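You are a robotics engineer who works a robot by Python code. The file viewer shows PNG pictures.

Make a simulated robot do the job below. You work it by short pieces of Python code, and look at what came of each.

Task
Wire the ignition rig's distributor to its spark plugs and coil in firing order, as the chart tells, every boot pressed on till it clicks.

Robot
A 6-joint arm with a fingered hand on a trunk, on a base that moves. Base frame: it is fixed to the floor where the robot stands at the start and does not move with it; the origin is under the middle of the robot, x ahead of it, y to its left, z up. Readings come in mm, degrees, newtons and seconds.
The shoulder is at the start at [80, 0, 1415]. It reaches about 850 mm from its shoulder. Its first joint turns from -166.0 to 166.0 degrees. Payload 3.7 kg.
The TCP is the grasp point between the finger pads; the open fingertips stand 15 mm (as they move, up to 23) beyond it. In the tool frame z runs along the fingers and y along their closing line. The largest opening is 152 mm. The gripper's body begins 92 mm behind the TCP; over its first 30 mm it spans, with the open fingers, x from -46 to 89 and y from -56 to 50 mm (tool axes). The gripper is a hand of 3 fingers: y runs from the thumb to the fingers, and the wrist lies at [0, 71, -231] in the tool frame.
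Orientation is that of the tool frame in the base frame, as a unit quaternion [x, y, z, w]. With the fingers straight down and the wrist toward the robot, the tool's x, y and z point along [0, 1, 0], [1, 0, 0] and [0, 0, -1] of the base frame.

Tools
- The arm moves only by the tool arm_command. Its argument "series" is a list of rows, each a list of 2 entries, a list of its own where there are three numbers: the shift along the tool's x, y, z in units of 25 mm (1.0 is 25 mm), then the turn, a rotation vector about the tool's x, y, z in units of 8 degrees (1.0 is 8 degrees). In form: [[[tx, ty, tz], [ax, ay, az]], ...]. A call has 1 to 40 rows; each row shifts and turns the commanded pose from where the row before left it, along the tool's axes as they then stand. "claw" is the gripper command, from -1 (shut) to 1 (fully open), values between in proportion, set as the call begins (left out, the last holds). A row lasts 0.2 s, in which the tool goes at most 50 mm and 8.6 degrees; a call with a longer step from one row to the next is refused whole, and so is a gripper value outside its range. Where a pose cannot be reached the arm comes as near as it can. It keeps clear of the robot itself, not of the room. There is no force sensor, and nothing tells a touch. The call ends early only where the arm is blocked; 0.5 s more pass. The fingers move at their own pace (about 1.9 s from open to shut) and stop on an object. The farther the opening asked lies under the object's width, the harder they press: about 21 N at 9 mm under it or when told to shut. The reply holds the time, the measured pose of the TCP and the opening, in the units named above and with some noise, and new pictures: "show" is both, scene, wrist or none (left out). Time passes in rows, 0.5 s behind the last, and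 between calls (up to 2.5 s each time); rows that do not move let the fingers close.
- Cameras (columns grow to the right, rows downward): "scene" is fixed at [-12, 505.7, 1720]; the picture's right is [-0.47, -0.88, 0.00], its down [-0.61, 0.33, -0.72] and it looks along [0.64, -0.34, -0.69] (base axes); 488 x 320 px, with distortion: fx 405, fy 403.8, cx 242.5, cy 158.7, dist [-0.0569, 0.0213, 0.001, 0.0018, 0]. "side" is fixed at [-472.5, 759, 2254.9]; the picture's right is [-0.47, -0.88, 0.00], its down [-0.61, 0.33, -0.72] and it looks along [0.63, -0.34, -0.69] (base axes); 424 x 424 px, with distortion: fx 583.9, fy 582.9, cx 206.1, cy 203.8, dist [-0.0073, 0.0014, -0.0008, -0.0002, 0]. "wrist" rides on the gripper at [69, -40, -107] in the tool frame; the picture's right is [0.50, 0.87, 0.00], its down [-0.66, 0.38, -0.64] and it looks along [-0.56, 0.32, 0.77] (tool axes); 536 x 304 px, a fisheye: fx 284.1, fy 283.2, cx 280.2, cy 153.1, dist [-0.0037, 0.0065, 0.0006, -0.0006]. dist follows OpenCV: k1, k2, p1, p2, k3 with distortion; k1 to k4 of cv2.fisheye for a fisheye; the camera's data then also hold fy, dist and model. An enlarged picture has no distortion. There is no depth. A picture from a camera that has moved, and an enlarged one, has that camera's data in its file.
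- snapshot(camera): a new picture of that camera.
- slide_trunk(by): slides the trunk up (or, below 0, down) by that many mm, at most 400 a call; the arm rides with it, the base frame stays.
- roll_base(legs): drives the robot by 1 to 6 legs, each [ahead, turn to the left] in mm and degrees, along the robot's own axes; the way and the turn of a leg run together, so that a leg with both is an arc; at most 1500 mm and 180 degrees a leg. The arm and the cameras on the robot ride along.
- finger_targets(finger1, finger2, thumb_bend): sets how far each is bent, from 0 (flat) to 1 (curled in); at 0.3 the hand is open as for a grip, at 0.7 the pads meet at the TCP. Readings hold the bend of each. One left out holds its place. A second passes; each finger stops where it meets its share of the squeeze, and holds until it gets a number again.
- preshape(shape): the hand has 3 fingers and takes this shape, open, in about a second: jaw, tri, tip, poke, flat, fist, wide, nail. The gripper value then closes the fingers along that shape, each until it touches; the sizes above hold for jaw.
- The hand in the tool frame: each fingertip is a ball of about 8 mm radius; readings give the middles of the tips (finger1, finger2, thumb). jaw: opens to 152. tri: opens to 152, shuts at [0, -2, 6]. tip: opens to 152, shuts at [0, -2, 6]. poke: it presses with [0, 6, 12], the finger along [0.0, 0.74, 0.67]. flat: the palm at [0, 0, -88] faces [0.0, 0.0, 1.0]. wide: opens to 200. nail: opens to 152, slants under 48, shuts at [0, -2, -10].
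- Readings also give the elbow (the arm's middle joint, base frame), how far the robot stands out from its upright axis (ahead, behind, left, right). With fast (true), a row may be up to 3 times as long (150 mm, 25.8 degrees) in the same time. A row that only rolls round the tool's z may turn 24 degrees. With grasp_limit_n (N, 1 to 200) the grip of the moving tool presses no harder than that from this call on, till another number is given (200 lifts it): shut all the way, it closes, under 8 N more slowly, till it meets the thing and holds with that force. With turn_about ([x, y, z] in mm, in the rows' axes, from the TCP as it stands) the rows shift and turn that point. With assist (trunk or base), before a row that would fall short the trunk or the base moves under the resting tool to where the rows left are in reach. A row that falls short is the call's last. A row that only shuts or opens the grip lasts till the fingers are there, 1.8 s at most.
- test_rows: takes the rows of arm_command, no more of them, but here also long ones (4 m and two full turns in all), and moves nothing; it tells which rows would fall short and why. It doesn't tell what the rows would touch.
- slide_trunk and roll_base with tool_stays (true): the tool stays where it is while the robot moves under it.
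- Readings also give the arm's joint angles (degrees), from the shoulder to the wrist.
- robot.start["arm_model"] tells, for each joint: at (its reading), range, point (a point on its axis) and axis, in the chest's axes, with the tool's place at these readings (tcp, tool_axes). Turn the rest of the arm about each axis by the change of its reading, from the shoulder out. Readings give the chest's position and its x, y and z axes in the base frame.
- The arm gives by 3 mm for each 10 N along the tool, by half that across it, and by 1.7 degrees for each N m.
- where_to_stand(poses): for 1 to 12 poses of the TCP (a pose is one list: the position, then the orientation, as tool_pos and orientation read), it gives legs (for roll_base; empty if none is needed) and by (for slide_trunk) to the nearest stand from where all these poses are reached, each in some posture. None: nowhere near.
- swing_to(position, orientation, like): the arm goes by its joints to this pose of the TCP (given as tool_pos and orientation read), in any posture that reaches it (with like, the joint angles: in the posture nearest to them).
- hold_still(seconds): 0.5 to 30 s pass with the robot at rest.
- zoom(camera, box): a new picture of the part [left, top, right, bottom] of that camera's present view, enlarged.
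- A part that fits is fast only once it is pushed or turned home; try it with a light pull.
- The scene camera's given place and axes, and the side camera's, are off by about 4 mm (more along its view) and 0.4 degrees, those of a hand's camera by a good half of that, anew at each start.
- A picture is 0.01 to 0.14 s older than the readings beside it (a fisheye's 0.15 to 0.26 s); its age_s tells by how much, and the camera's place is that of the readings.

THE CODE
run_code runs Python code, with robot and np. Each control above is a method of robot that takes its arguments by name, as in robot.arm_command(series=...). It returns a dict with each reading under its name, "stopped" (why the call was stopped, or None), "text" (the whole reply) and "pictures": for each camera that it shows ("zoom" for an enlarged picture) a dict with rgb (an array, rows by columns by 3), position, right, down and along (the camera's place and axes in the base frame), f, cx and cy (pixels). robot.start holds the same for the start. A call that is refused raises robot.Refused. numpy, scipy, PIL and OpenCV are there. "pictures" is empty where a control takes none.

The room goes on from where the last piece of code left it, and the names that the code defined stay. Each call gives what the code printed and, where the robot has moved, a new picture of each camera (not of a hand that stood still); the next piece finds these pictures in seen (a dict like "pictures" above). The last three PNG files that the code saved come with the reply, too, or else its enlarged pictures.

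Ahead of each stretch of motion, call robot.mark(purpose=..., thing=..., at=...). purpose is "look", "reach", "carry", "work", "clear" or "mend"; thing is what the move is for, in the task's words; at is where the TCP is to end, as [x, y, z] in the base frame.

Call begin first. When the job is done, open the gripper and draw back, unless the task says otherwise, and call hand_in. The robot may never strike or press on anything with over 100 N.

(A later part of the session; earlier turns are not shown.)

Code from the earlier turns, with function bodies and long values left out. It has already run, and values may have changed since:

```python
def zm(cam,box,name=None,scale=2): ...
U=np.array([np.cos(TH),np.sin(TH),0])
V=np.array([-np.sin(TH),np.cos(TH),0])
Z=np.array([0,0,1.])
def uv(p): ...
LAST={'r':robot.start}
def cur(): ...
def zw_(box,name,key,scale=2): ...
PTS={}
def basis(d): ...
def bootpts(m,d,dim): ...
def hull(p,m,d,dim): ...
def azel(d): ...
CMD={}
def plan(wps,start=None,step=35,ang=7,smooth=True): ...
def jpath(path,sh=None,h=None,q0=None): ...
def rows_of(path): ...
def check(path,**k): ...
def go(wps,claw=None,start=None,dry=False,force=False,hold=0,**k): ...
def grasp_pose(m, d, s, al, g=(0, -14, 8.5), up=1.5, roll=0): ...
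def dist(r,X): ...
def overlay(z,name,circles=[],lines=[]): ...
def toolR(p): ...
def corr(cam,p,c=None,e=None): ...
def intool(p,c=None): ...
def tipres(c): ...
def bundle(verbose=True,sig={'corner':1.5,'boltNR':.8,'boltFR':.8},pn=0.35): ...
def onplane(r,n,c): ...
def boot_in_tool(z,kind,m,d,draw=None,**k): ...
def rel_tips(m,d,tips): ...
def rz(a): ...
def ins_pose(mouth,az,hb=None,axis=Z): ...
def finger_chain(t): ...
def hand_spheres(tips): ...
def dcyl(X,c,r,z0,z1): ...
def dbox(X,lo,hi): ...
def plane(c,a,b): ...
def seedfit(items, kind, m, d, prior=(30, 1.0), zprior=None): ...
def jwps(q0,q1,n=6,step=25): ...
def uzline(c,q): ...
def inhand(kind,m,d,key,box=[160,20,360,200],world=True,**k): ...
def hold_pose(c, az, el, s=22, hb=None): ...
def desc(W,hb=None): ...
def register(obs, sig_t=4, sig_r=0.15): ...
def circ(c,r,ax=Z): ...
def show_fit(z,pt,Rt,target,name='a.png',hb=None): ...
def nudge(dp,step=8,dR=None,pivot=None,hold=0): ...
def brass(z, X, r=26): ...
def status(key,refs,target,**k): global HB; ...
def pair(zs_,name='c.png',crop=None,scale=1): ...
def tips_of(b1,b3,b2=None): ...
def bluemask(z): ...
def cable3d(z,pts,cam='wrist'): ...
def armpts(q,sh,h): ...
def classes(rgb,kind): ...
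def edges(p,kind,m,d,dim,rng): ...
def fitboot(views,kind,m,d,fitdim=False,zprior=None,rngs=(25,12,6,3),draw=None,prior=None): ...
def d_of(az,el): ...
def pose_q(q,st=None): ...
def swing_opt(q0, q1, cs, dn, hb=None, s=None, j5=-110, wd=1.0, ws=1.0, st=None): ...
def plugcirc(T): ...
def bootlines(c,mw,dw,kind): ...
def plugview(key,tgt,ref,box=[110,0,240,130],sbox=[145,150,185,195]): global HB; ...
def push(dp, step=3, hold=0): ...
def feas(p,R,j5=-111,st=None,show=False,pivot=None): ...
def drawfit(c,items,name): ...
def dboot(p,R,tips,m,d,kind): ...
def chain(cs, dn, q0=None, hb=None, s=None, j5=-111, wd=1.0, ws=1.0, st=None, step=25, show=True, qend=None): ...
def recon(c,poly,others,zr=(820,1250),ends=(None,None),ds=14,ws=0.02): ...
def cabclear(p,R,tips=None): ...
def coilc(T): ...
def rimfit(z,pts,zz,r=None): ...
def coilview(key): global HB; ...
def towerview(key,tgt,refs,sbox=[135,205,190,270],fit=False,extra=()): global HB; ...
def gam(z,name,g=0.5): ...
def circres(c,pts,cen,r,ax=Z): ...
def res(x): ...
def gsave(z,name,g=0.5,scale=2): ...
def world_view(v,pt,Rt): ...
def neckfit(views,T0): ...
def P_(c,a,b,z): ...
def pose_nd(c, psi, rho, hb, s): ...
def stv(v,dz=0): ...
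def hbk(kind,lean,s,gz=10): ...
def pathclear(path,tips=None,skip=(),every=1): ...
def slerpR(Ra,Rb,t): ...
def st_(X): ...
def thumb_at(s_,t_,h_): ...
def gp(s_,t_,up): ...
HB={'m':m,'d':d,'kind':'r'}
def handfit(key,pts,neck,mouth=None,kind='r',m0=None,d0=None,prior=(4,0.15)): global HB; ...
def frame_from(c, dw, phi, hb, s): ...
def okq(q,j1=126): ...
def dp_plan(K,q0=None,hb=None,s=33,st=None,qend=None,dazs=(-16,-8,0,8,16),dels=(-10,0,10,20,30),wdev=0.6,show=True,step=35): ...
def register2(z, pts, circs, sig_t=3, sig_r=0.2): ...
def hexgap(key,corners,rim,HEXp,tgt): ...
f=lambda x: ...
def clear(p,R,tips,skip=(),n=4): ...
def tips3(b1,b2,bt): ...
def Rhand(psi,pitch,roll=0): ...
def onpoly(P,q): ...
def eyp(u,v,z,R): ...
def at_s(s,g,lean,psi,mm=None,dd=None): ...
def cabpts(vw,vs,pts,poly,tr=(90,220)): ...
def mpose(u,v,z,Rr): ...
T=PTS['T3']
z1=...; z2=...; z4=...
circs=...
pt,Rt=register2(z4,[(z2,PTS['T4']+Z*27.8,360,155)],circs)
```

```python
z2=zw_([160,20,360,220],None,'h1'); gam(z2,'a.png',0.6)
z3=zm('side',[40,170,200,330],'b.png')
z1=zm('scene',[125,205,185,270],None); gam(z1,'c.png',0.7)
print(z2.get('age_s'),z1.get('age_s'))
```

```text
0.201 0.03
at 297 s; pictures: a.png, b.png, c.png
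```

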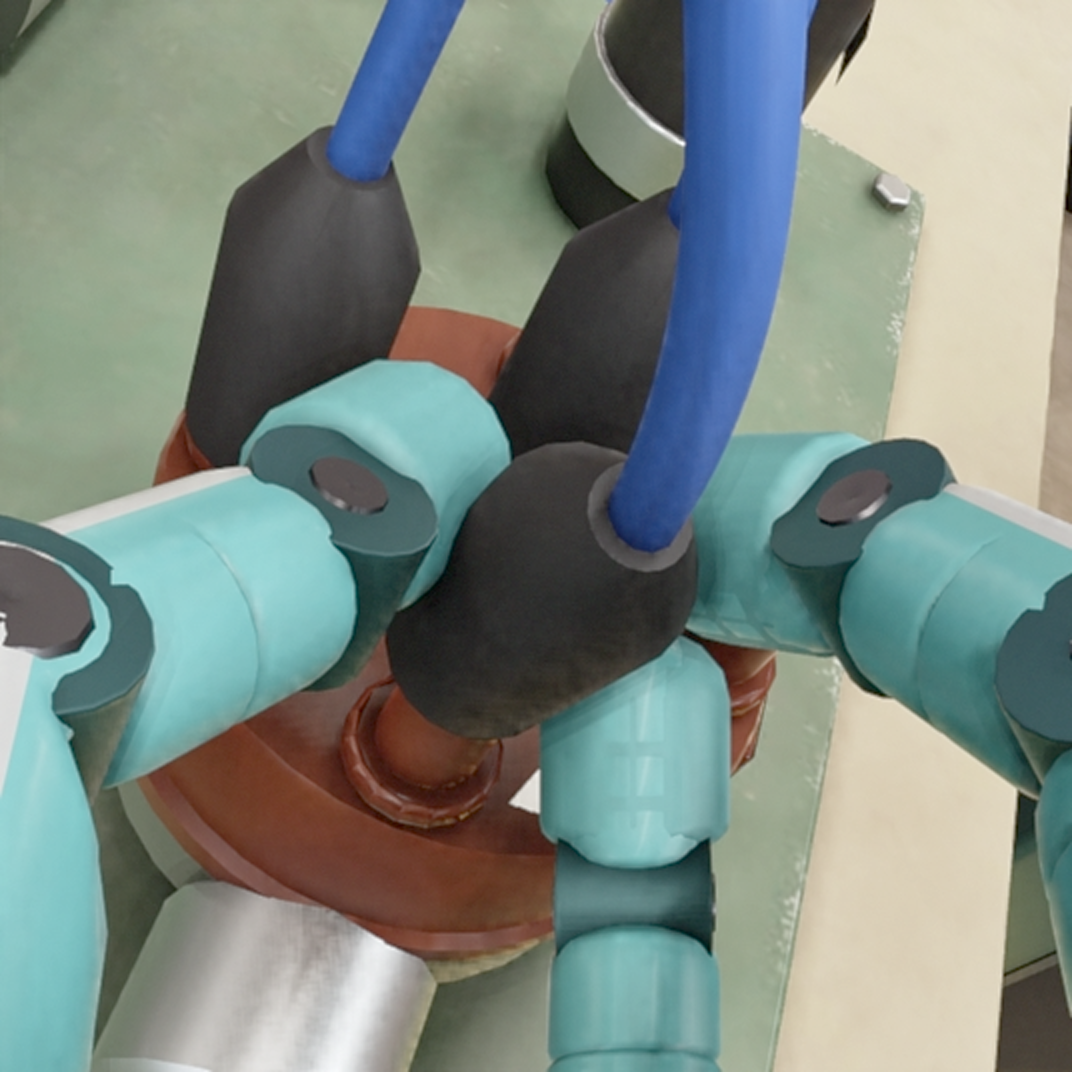

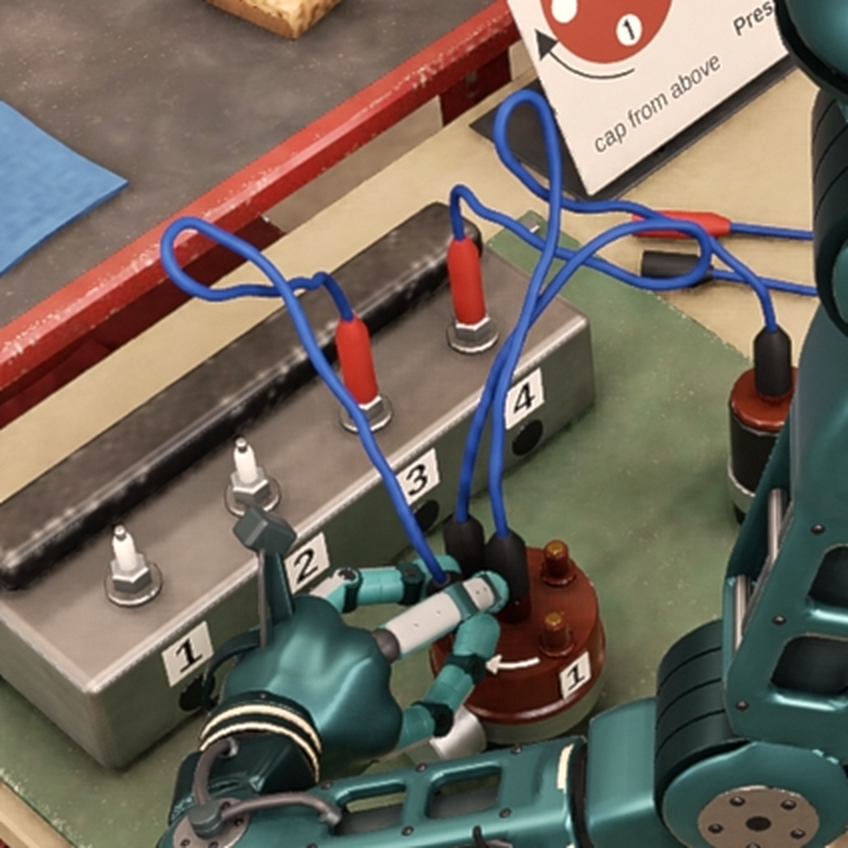

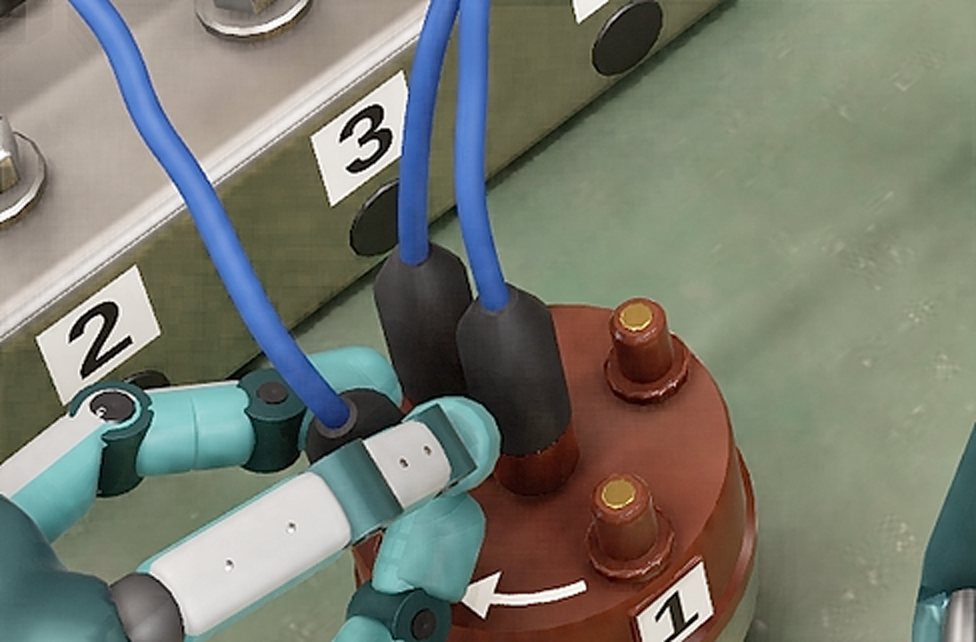

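```python
rr=robot.snapshot(camera='wrist'); print({k:rr[k] for k in rr if k not in('pictures','text')})
vw=world_view(z2,pt,Rt); vs=corr('scene',z1)
m,d,e=seedfit([(vw,[(386,640),(398,680),(432,718),(475,738),(515,735),(600,690),(660,652),(688,615),(696,575),(520,457),(575,442),(625,452)],(643,517),None),(vs,[(306,445),(315,415),(365,390),(400,402)],(335,416),None)],'k',pt+Rt@HB['m'],Rt@HB['d'],prior=(4,0.5))
mt=(m-pt)@Rt; dt=d@Rt; print(uv(m-T),np.degrees(uv(d)[:2]),e,mt.round(1),dt.round(3),'lean',np.degrees(np.arcsin(-dt[2])),rel_tips(mt,dt,rr.get('fingertips',LAST['r']['fingertips'])))
z5=zw_([160,20,360,220],None,'h5'); drawfit(world_view(z5,pt,Rt),[('k',m,d)],'a.png'); drawfit(vs,[('k',m,d)],'c.png')
```

```text
{'stopped': None, 'taken': ''}
[ 0.61 -2.65  1.58] [-2.9  15.69] 1.09 [-19.3  -9.1  14.8] [ 0.81 -0.02 -0.58] lean 35.53441953551523 [[28.1, 18.4, 10.0], [12.4, 15.3, -1.9], [17.6, 17.3, 7.9]]
at 301 s; pictures: a.png, c.png
```

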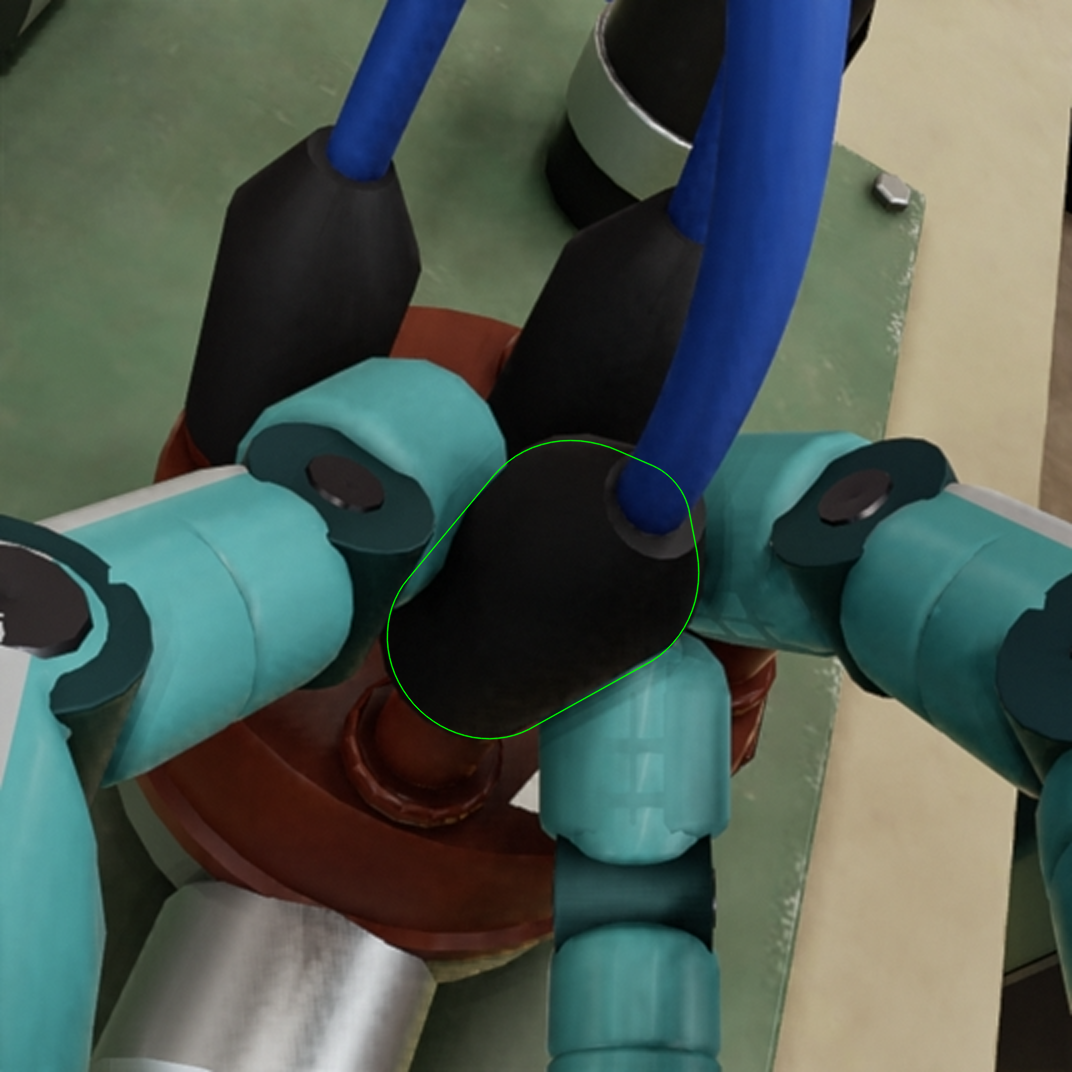

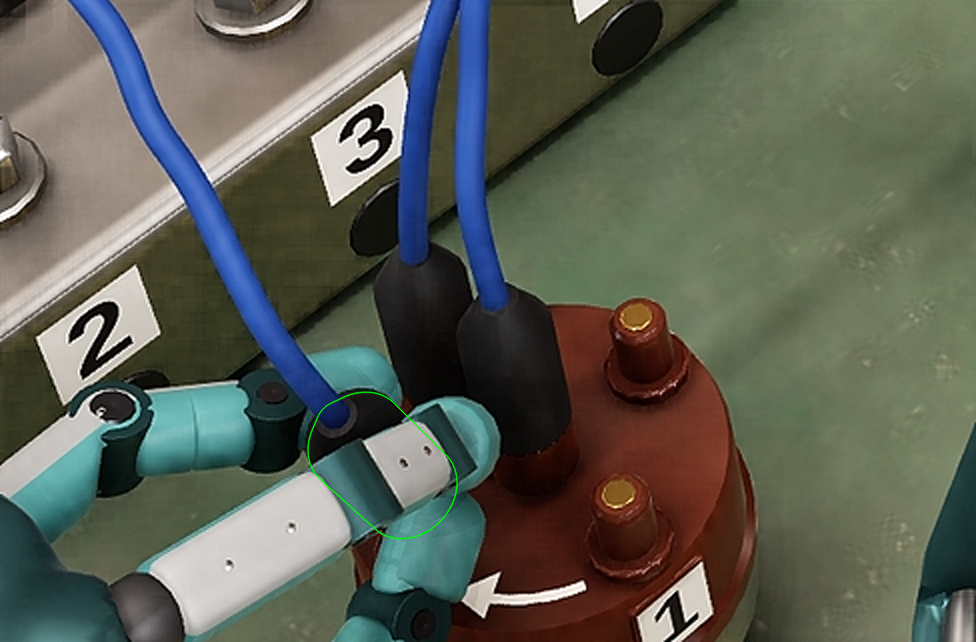

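```python
dt=np.array([np.cos(np.radians(34.5)),-0.01,-np.sin(np.radians(34.5))]); dt/=np.linalg.norm(dt)
HB={'m':mt.copy(),'d':dt,'kind':'k'}
p,R=cur(); offs=pt-p; print(uv(offs))
p1,R1=ins_pose(T+Z*3.5,-86); p1=p1-offs-U*0.8
w=[(p1,R1,6)]
path=go(w,dry=True); print(pathclear(path,skip=('T3',)))
if go(w):
    z2=zw_([160,20,360,220],None,'h1'); gam(z2,'a.png',0.6)
    z4=zw_([205,115,275,185],None,'h2'); gam(z4,'b.png',0.6)
    z1=zm('scene',[125,205,185,270],None); gam(z1,'c.png',0.7)
```

```text
[ 0.48  0.69 -1.19]
rows 3 nan 0 min [  49.    2.   68.  -78.  -85. -161.] max [  53.    8.   89.  -64.  -81. -151.] end [  53.    2.   89.  -64.  -81. -161.] maxstep 8.0
[('cab_d', (-6, 2)), ('TC', (8.8, 3)), ('T4', (14.5, 3)), ('cab_b', (17, 3)), ('cap', (18.9, 0)), ('cab_e', (21, 3)), ('T1', (27.1, 0))]
rows 3 nan 0 min [  49.    2.   68.  -78.  -85. -161.] max [  53.    8.   89.  -64.  -81. -151.] end [  53.    2.   89.  -64.  -81. -161.] maxstep 8.0
t 305.5 stop None pos [529.6, 457.6, 961.6] uv [652.42 253.43 961.6 ] q [53.1, 1.5, 0.0, 88.5, -64.8, -80.4, -160.0] bend [0.68, 0.69, 0.66] tips [[8.7, 4.4, 6.9], [-9.6, 6.2, 6.0], [-0.6, -24.8, 11.2]] w 16.5 chest [256.7, 269.6, 1465.9] base [256.8, 271.7, 111.7]
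   err uv [-0.25, -0.99, -0.7] rot(tool) [0.25, 0.11, 0.45]
at 308 s; pictures: scene, wrist, side, a.png, b.png, c.png
```

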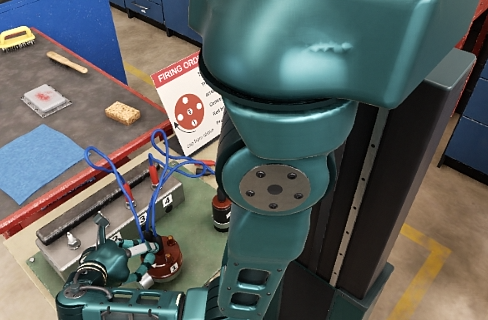

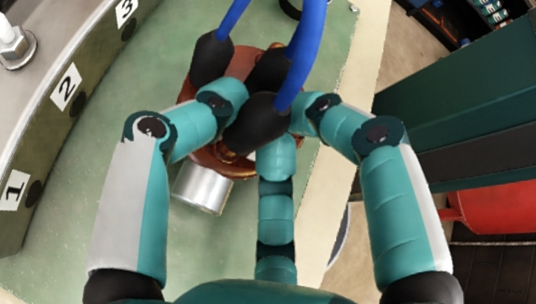

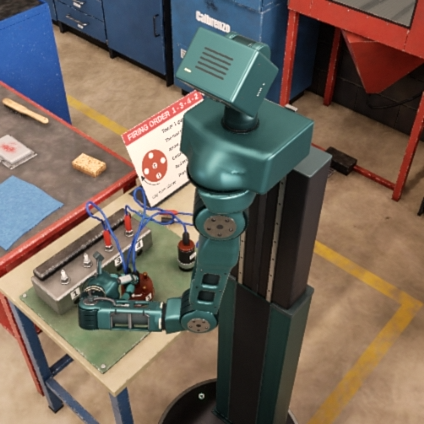

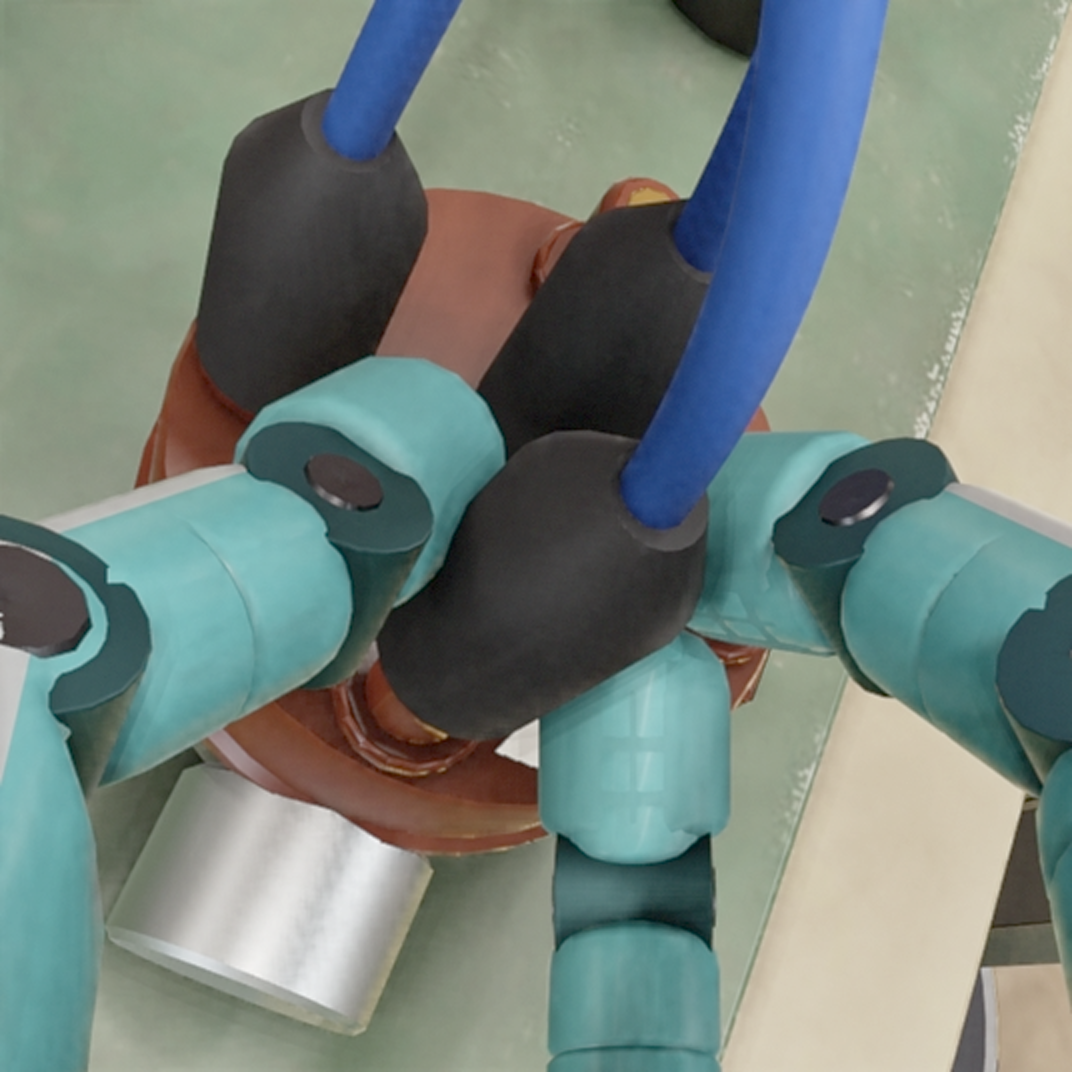

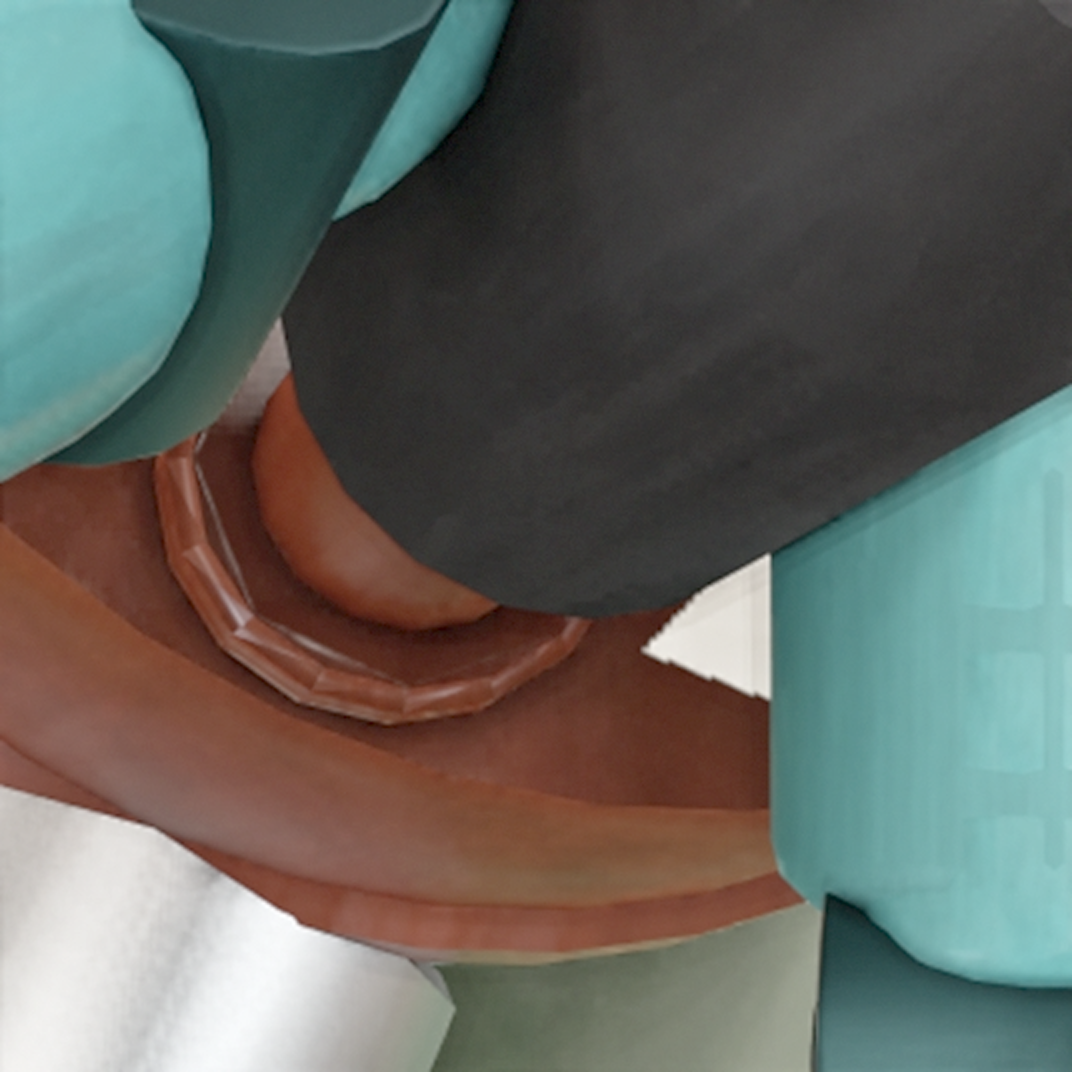

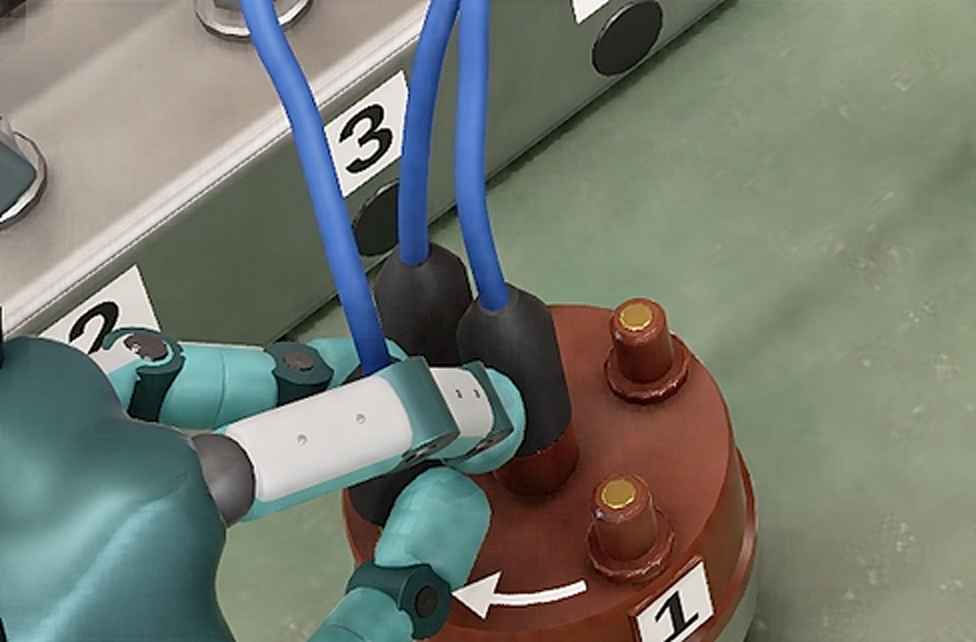

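```python
circs=[(z4,T-Z*19,7.25,[(262,415),(253,470),(272,545),(335,605),(405,630),(470,620)]),
       (z4,T-Z*21.5,10.9,[(155,490),(168,565),(222,650),(300,705),(395,724),(485,708),(565,655)])]
pt,Rt=register2(z4,[(z2,PTS['T4']+Z*27.8,355,130)],circs)
vw=world_view(z2,pt,Rt); vs=corr('scene',z1)
m,d,e=seedfit([(vw,[(377,640),(388,685),(425,722),(470,740),(510,736),(600,685),(670,645),(700,590),(708,515),(525,445),(570,430),(630,437)],(662,497),None),(vs,[(349,490),(360,517),(380,526),(345,382)],(378,372),None)],'k',pt+Rt@HB['m'],Rt@HB['d'],prior=(4,0.5))
mt=(m-pt)@Rt; dt=d@Rt; print(uv(m-T),np.degrees(uv(d)[:2]),e,mt.round(1),dt.round(3),'lean',np.degrees(np.arcsin(-dt[2])),rel_tips(mt,dt,LAST['r']['fingertips']))
z5=zw_([160,20,360,220],None,'h5'); drawfit(world_view(z5,pt,Rt),[('k',m,d)],'a.png'); drawfit(vs,[('k',m,d)],'c.png')
HB={'m':mt,'d':dt,'kind':'k'}; show_fit(z4,pt,Rt,'T3','b.png')
```

```text
reg shift uv [-0.1, 0.51, -0.13] rot [-0.04, 0.06, 0.06] res [0.1, 0.1, -0.0, -0.1, -0.1, 0.0, -0.0, 0.0, -0.1, -0.0, 0.1, 0.1, 0.1, 0.0, -0.1, -0.2]
[-0.14 -0.1   5.3 ] [-2.76 -2.26] 0.9 [-18.8 -10.5  13.2] [ 0.85  0.03 -0.53] lean 32.12543050049344 [[27.1, 16.9, 9.3], [12.2, 16.4, -1.2], [16.0, 16.8, 8.0]]
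mouth - top (uv): [-0.14, -0.1, 5.3] axis tilt uv (deg) [-2.8, -2.3]
at 311 s; pictures: a.png, c.png, b.png
```

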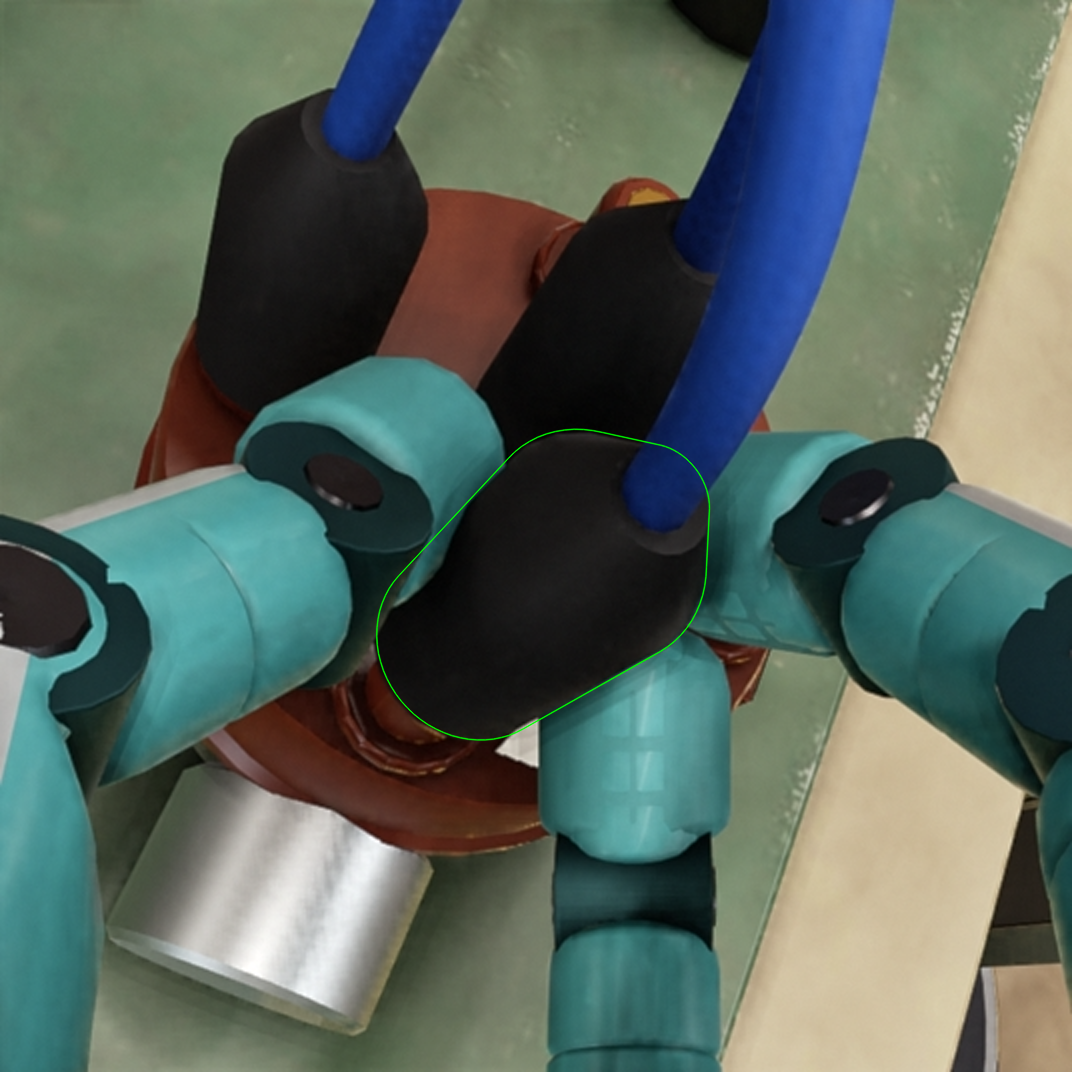

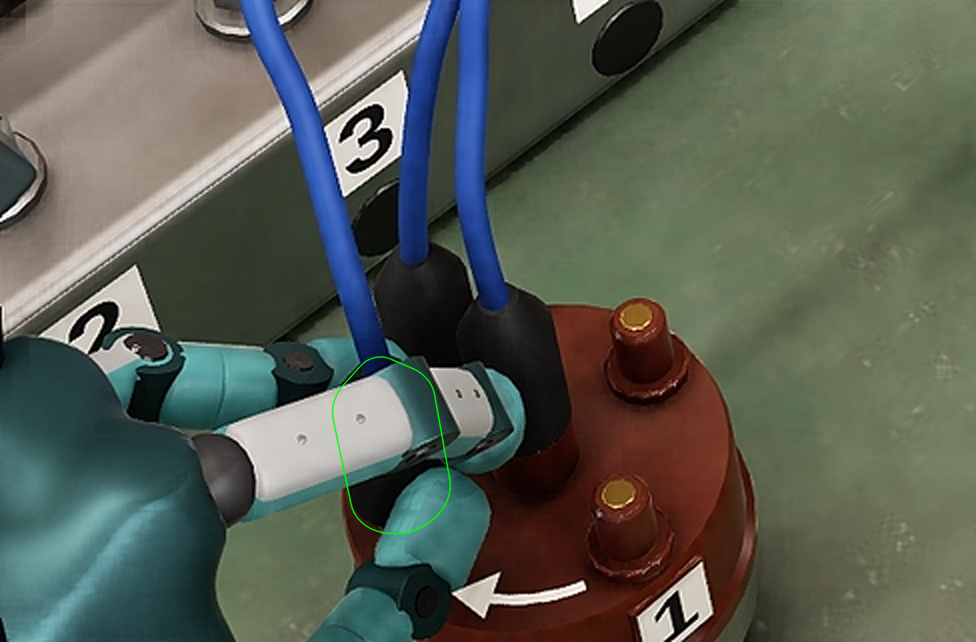

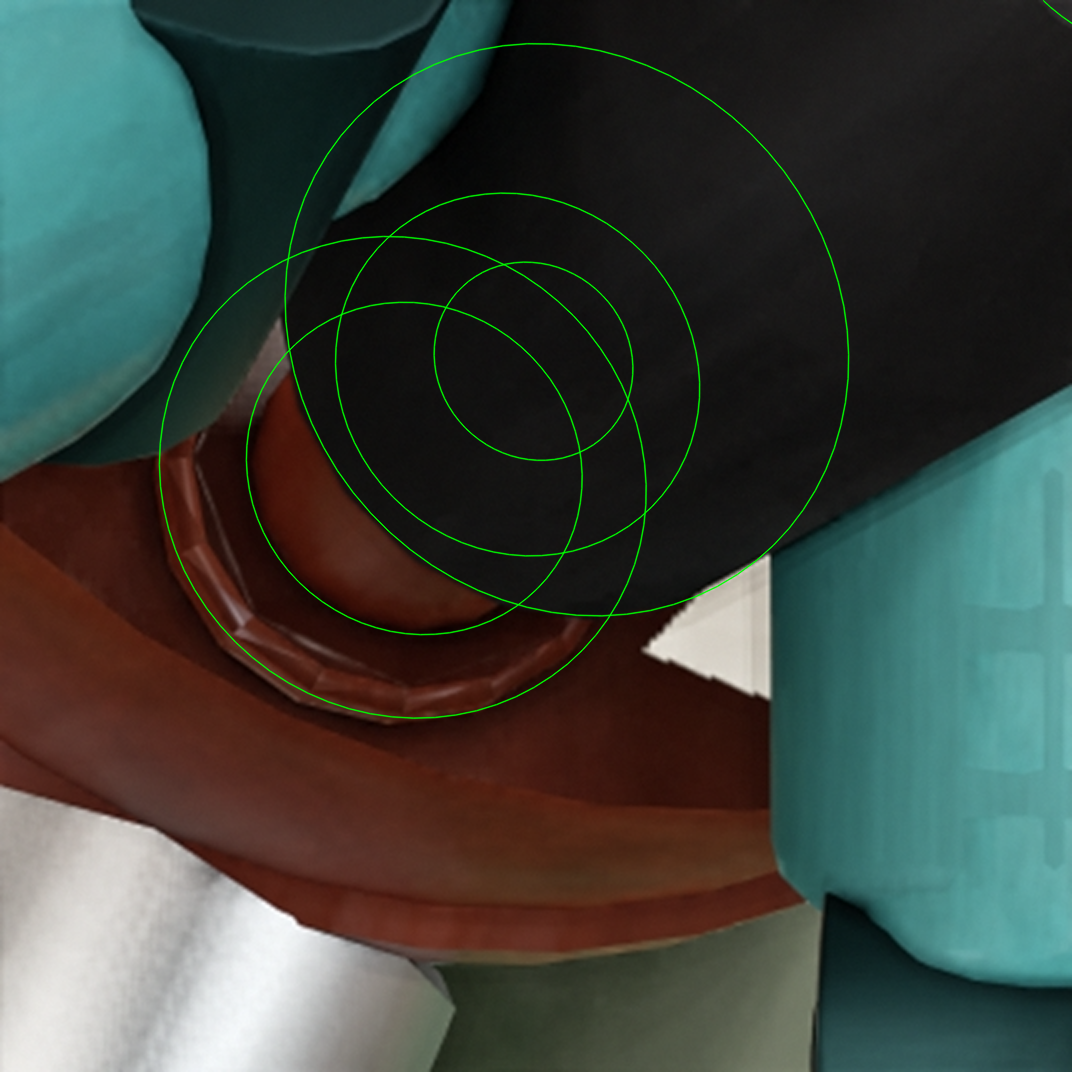

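```python
if push(-Z*15+U*0.3+V*0.3,step=4):
    z2=zw_([160,20,360,220],None,'h1'); gam(z2,'a.png',0.6)
    z1=zm('scene',[125,205,185,270],None); gam(z1,'c.png',0.7)
```

```text
rows 4 nan 0 min [  53.    2.   85.  -65.  -81. -161.] max [  53.    2.   89.  -64.  -79. -157.] end [  53.    2.   85.  -65.  -79. -157.] maxstep 1.0
t 315.1 stop None pos [528.8, 457.8, 948.3] uv [651.73 253.89 948.3 ] q [53.0, 1.9, 0.0, 84.9, -65.5, -79.2, -157.0] bend [0.68, 0.69, 0.66] tips [[8.7, 4.4, 6.9], [-9.1, 4.7, 5.5], [-0.6, -24.8, 11.2]] w 16.8 chest [256.7, 269.3, 1466.0] base [256.8, 271.6, 111.6]
   err uv [-1.24, -0.83, 1.0] rot(tool) [0.19, 0.29, 0.49]
at 315 s; pictures: scene, wrist, side, a.png, c.png
```

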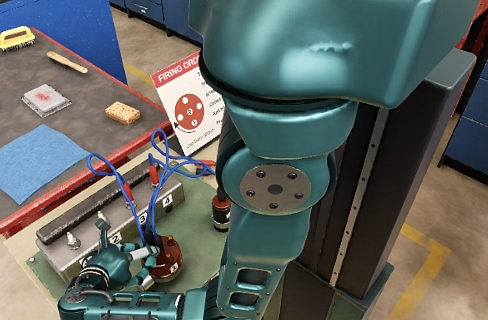

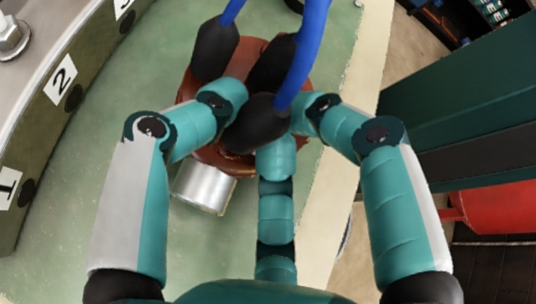

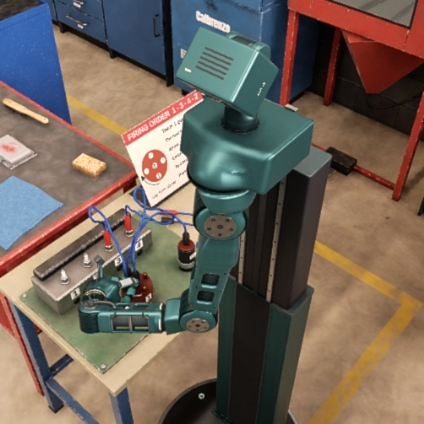

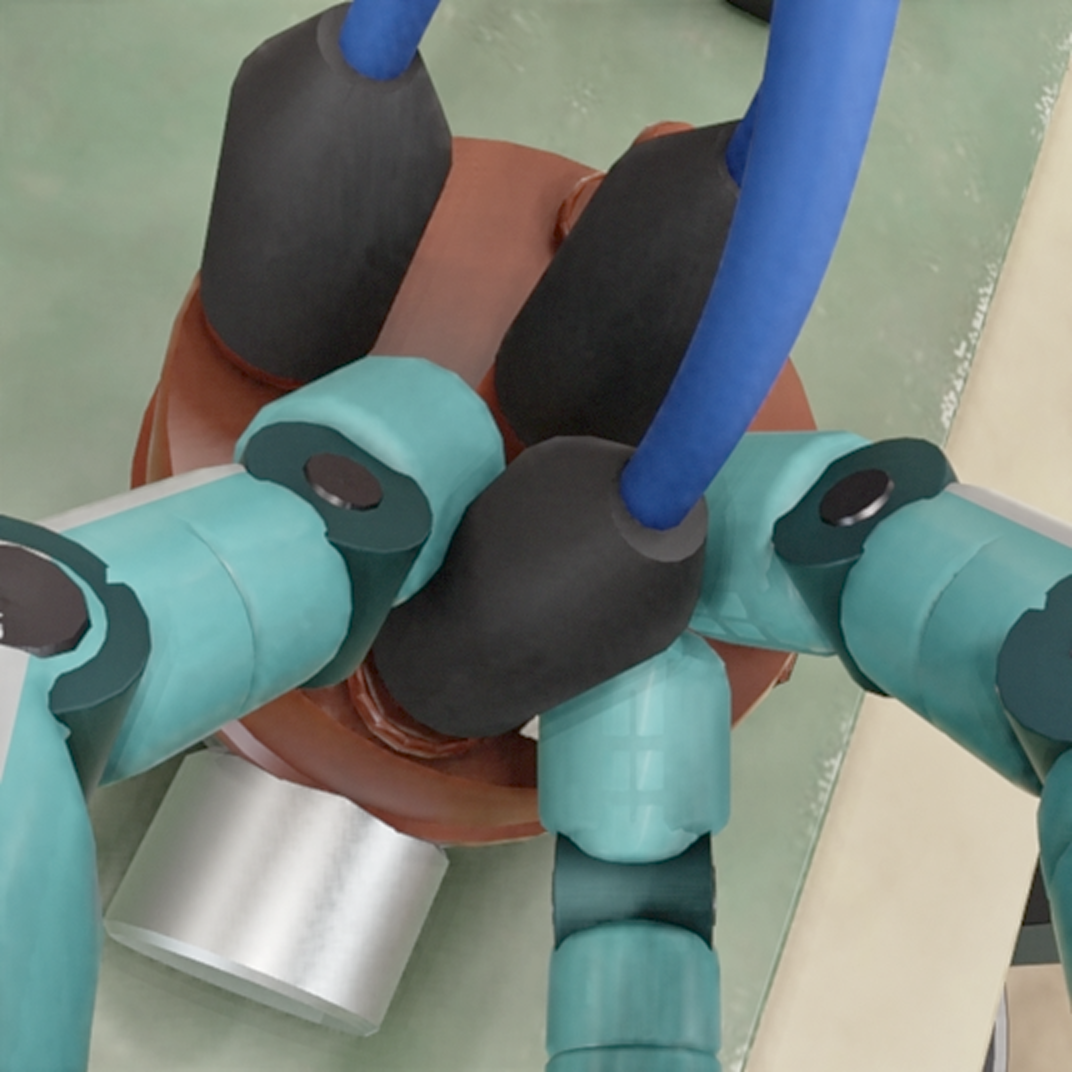

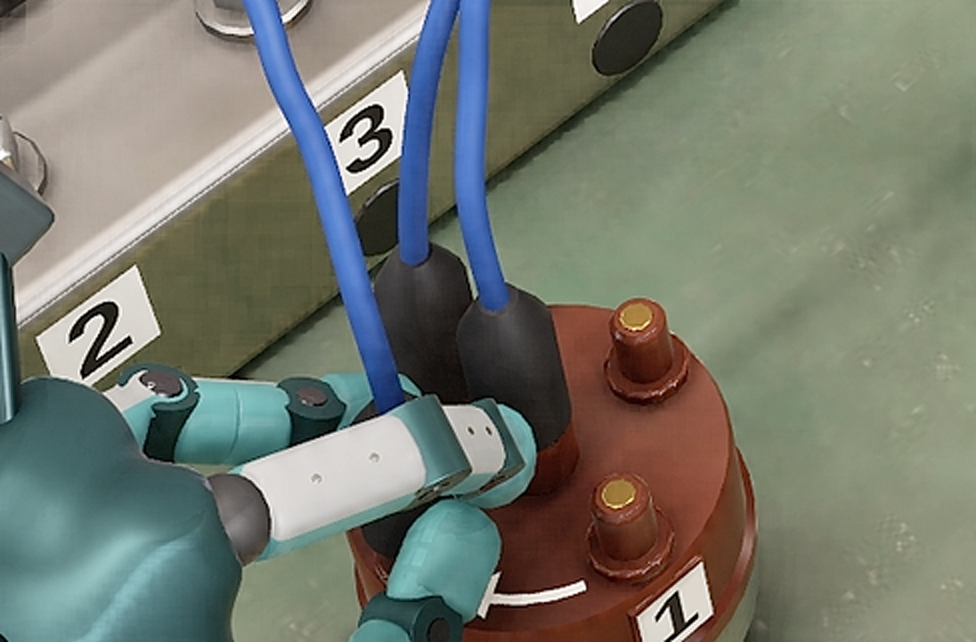

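```python
if push(-Z*18+U*0.7+V*1.5,step=3):
    z2=zw_([160,20,360,220],None,'h1'); gam(z2,'a.png',0.6)
    z1=zm('scene',[135,225,180,275],None); gam(z1,'c.png',0.7)
    z3=zm('side',[105,280,155,330],None); gam(z3,'b.png',0.7)
```

```text
rows 7 nan 0 min [  53.    2.   80.  -66.  -79. -157.] max [  53.    3.   85.  -65.  -77. -153.] end [  53.    3.   80.  -66.  -77. -153.] maxstep 1.0
t 316.9 stop None pos [529.5, 458.4, 933.0] uv [652.59 254.22 933.  ] q [53.1, 2.8, 0.0, 80.6, -66.1, -77.8, -153.8] bend [0.69, 0.66, 0.66] tips [[8.7, 4.4, 6.9], [-12.5, 7.0, 8.1], [0.5, -24.9, 11.7]] w 15.9 chest [255.5, 267.2, 1465.6] base [256.8, 271.6, 111.6]
   err uv [-1.07, -2.0, 3.7] rot(tool) [0.27, 0.24, 0.53]
at 317 s; pictures: scene, wrist, side, a.png, c.png, b.png
```

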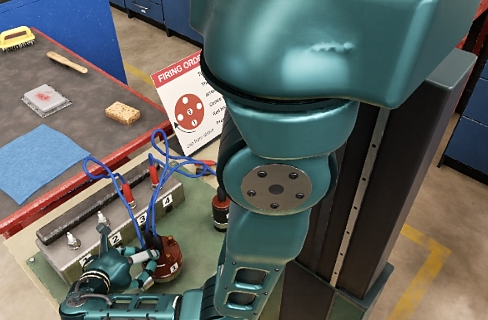

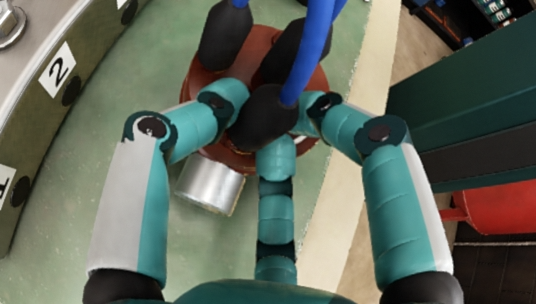

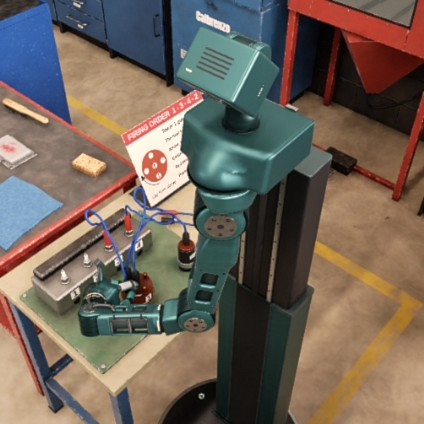

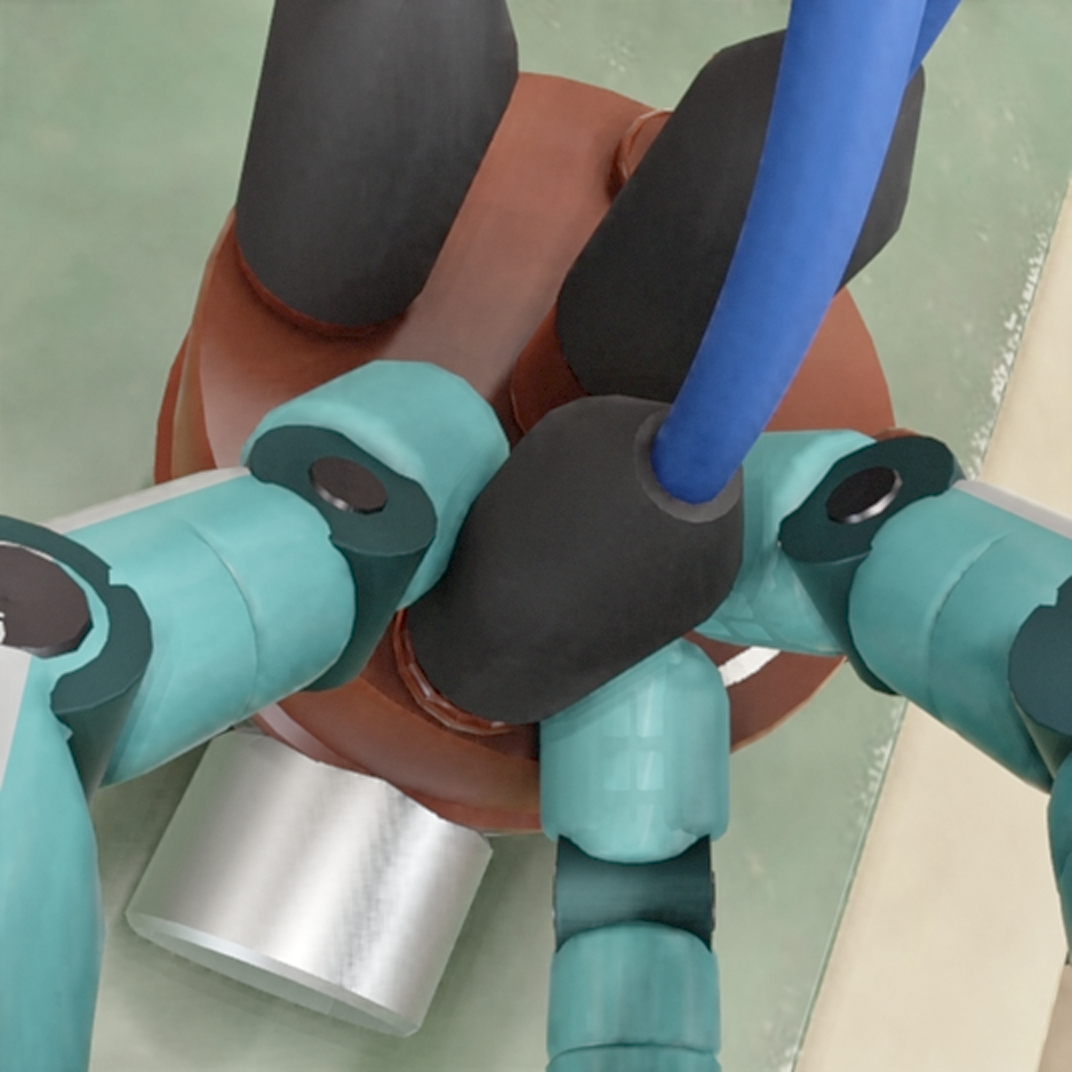

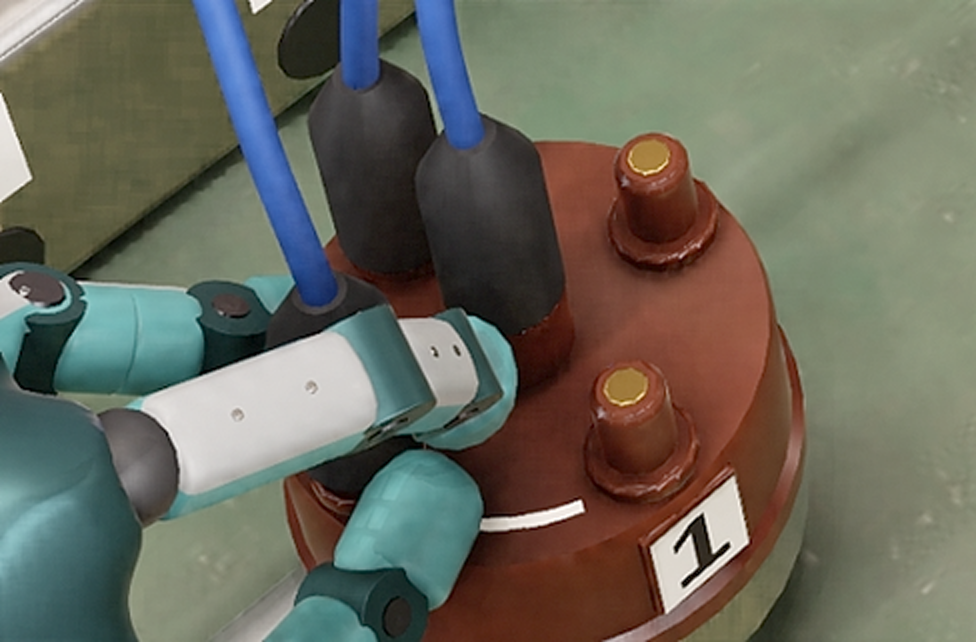

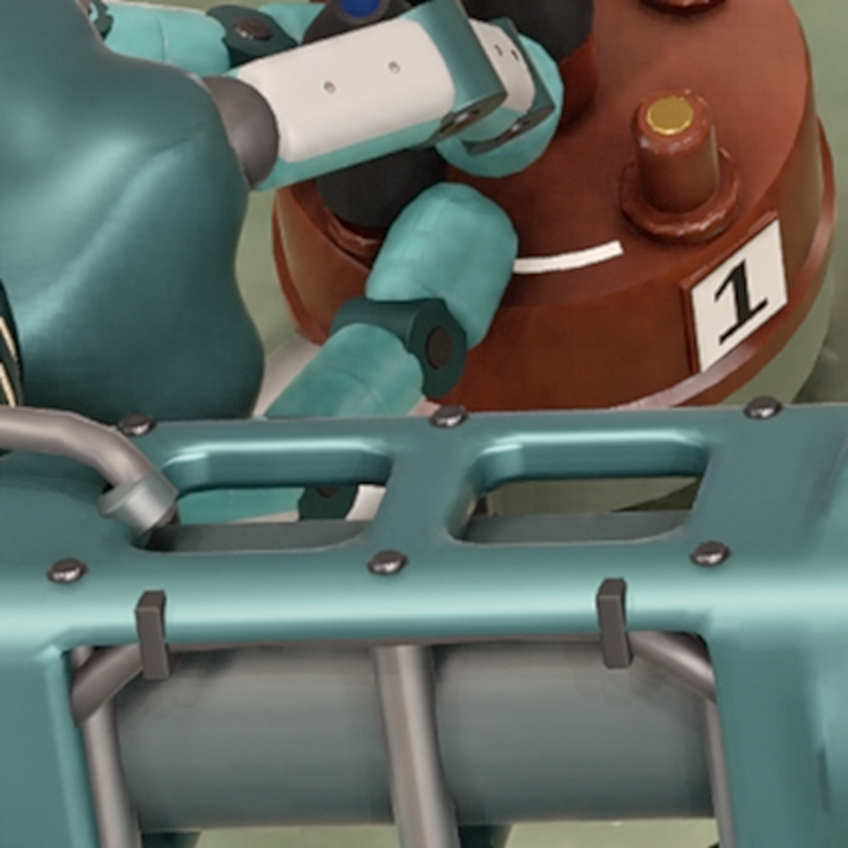

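```python
vs=corr('scene',z1); vd=corr('side',z3)
circs=[(z2,T-Z*21.5,10.9,[(392,635),(400,675),(425,710),(465,730),(500,733)]),(z2,PTS['T4']-Z*19,11.25,[(236,225),(245,265),(280,305),(330,325),(385,322)]),(z2,PTS['TC']-Z*19,11.25,[(556,305),(562,350),(580,385)])]
pt,Rt=register2(z2,[],circs); vw=world_view(z2,pt,Rt)
m,d,e=seedfit([(vw,[(408,625),(418,665),(450,703),(500,723),(540,720),(620,672),(715,615),(740,560),(744,490),(555,408),(610,395),(665,402)],(690,468),None),(vs,[(310,478),(335,494),(360,497),(267,325),(380,295)],(320,290),None),(vd,[(318,190),(340,220),(380,230)],None,None)],'k',T-Z*15,Z,prior=(4,0.5))
mt=(m-pt)@Rt; dt=d@Rt; print(uv(m-T),np.degrees(uv(d)[:2]),e,mt.round(1),dt.round(3),rel_tips(mt,dt,LAST['r']['fingertips']),clear(pt,Rt,LAST['r']['fingertips'],skip=('T3',)))
drawfit(vw,[('k',m,d)],'a.png'); drawfit(vs,[('k',m,d),('k',PTS['T4']-Z*19,Z),('k',PTS['TC']-Z*19,Z)],'c.png')
```

```text
reg shift uv [1.22, 0.61, 1.41] rot [0.0, 0.0, 0.03] res [0.0, 0.1, 0.1, -0.1, -0.1, -0.2, 0.0, 0.1, -0.0, -0.0, -0.1, -0.1, 0.0]
[  0.05  -0.33 -14.08] [-0.4  -0.09] 0.88 [-11.9  -9.3   9.7] [ 0.83 -0.01 -0.56] [[18.4, 16.7, 9.2], [0.2, 16.3, -1.7], [9.3, 17.8, 8.6]] {'cap': -2.9, 'TC': 8.0, 'T4': 13.1, 'T1': 15.6}
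at 317 s; pictures: a.png, c.png
```

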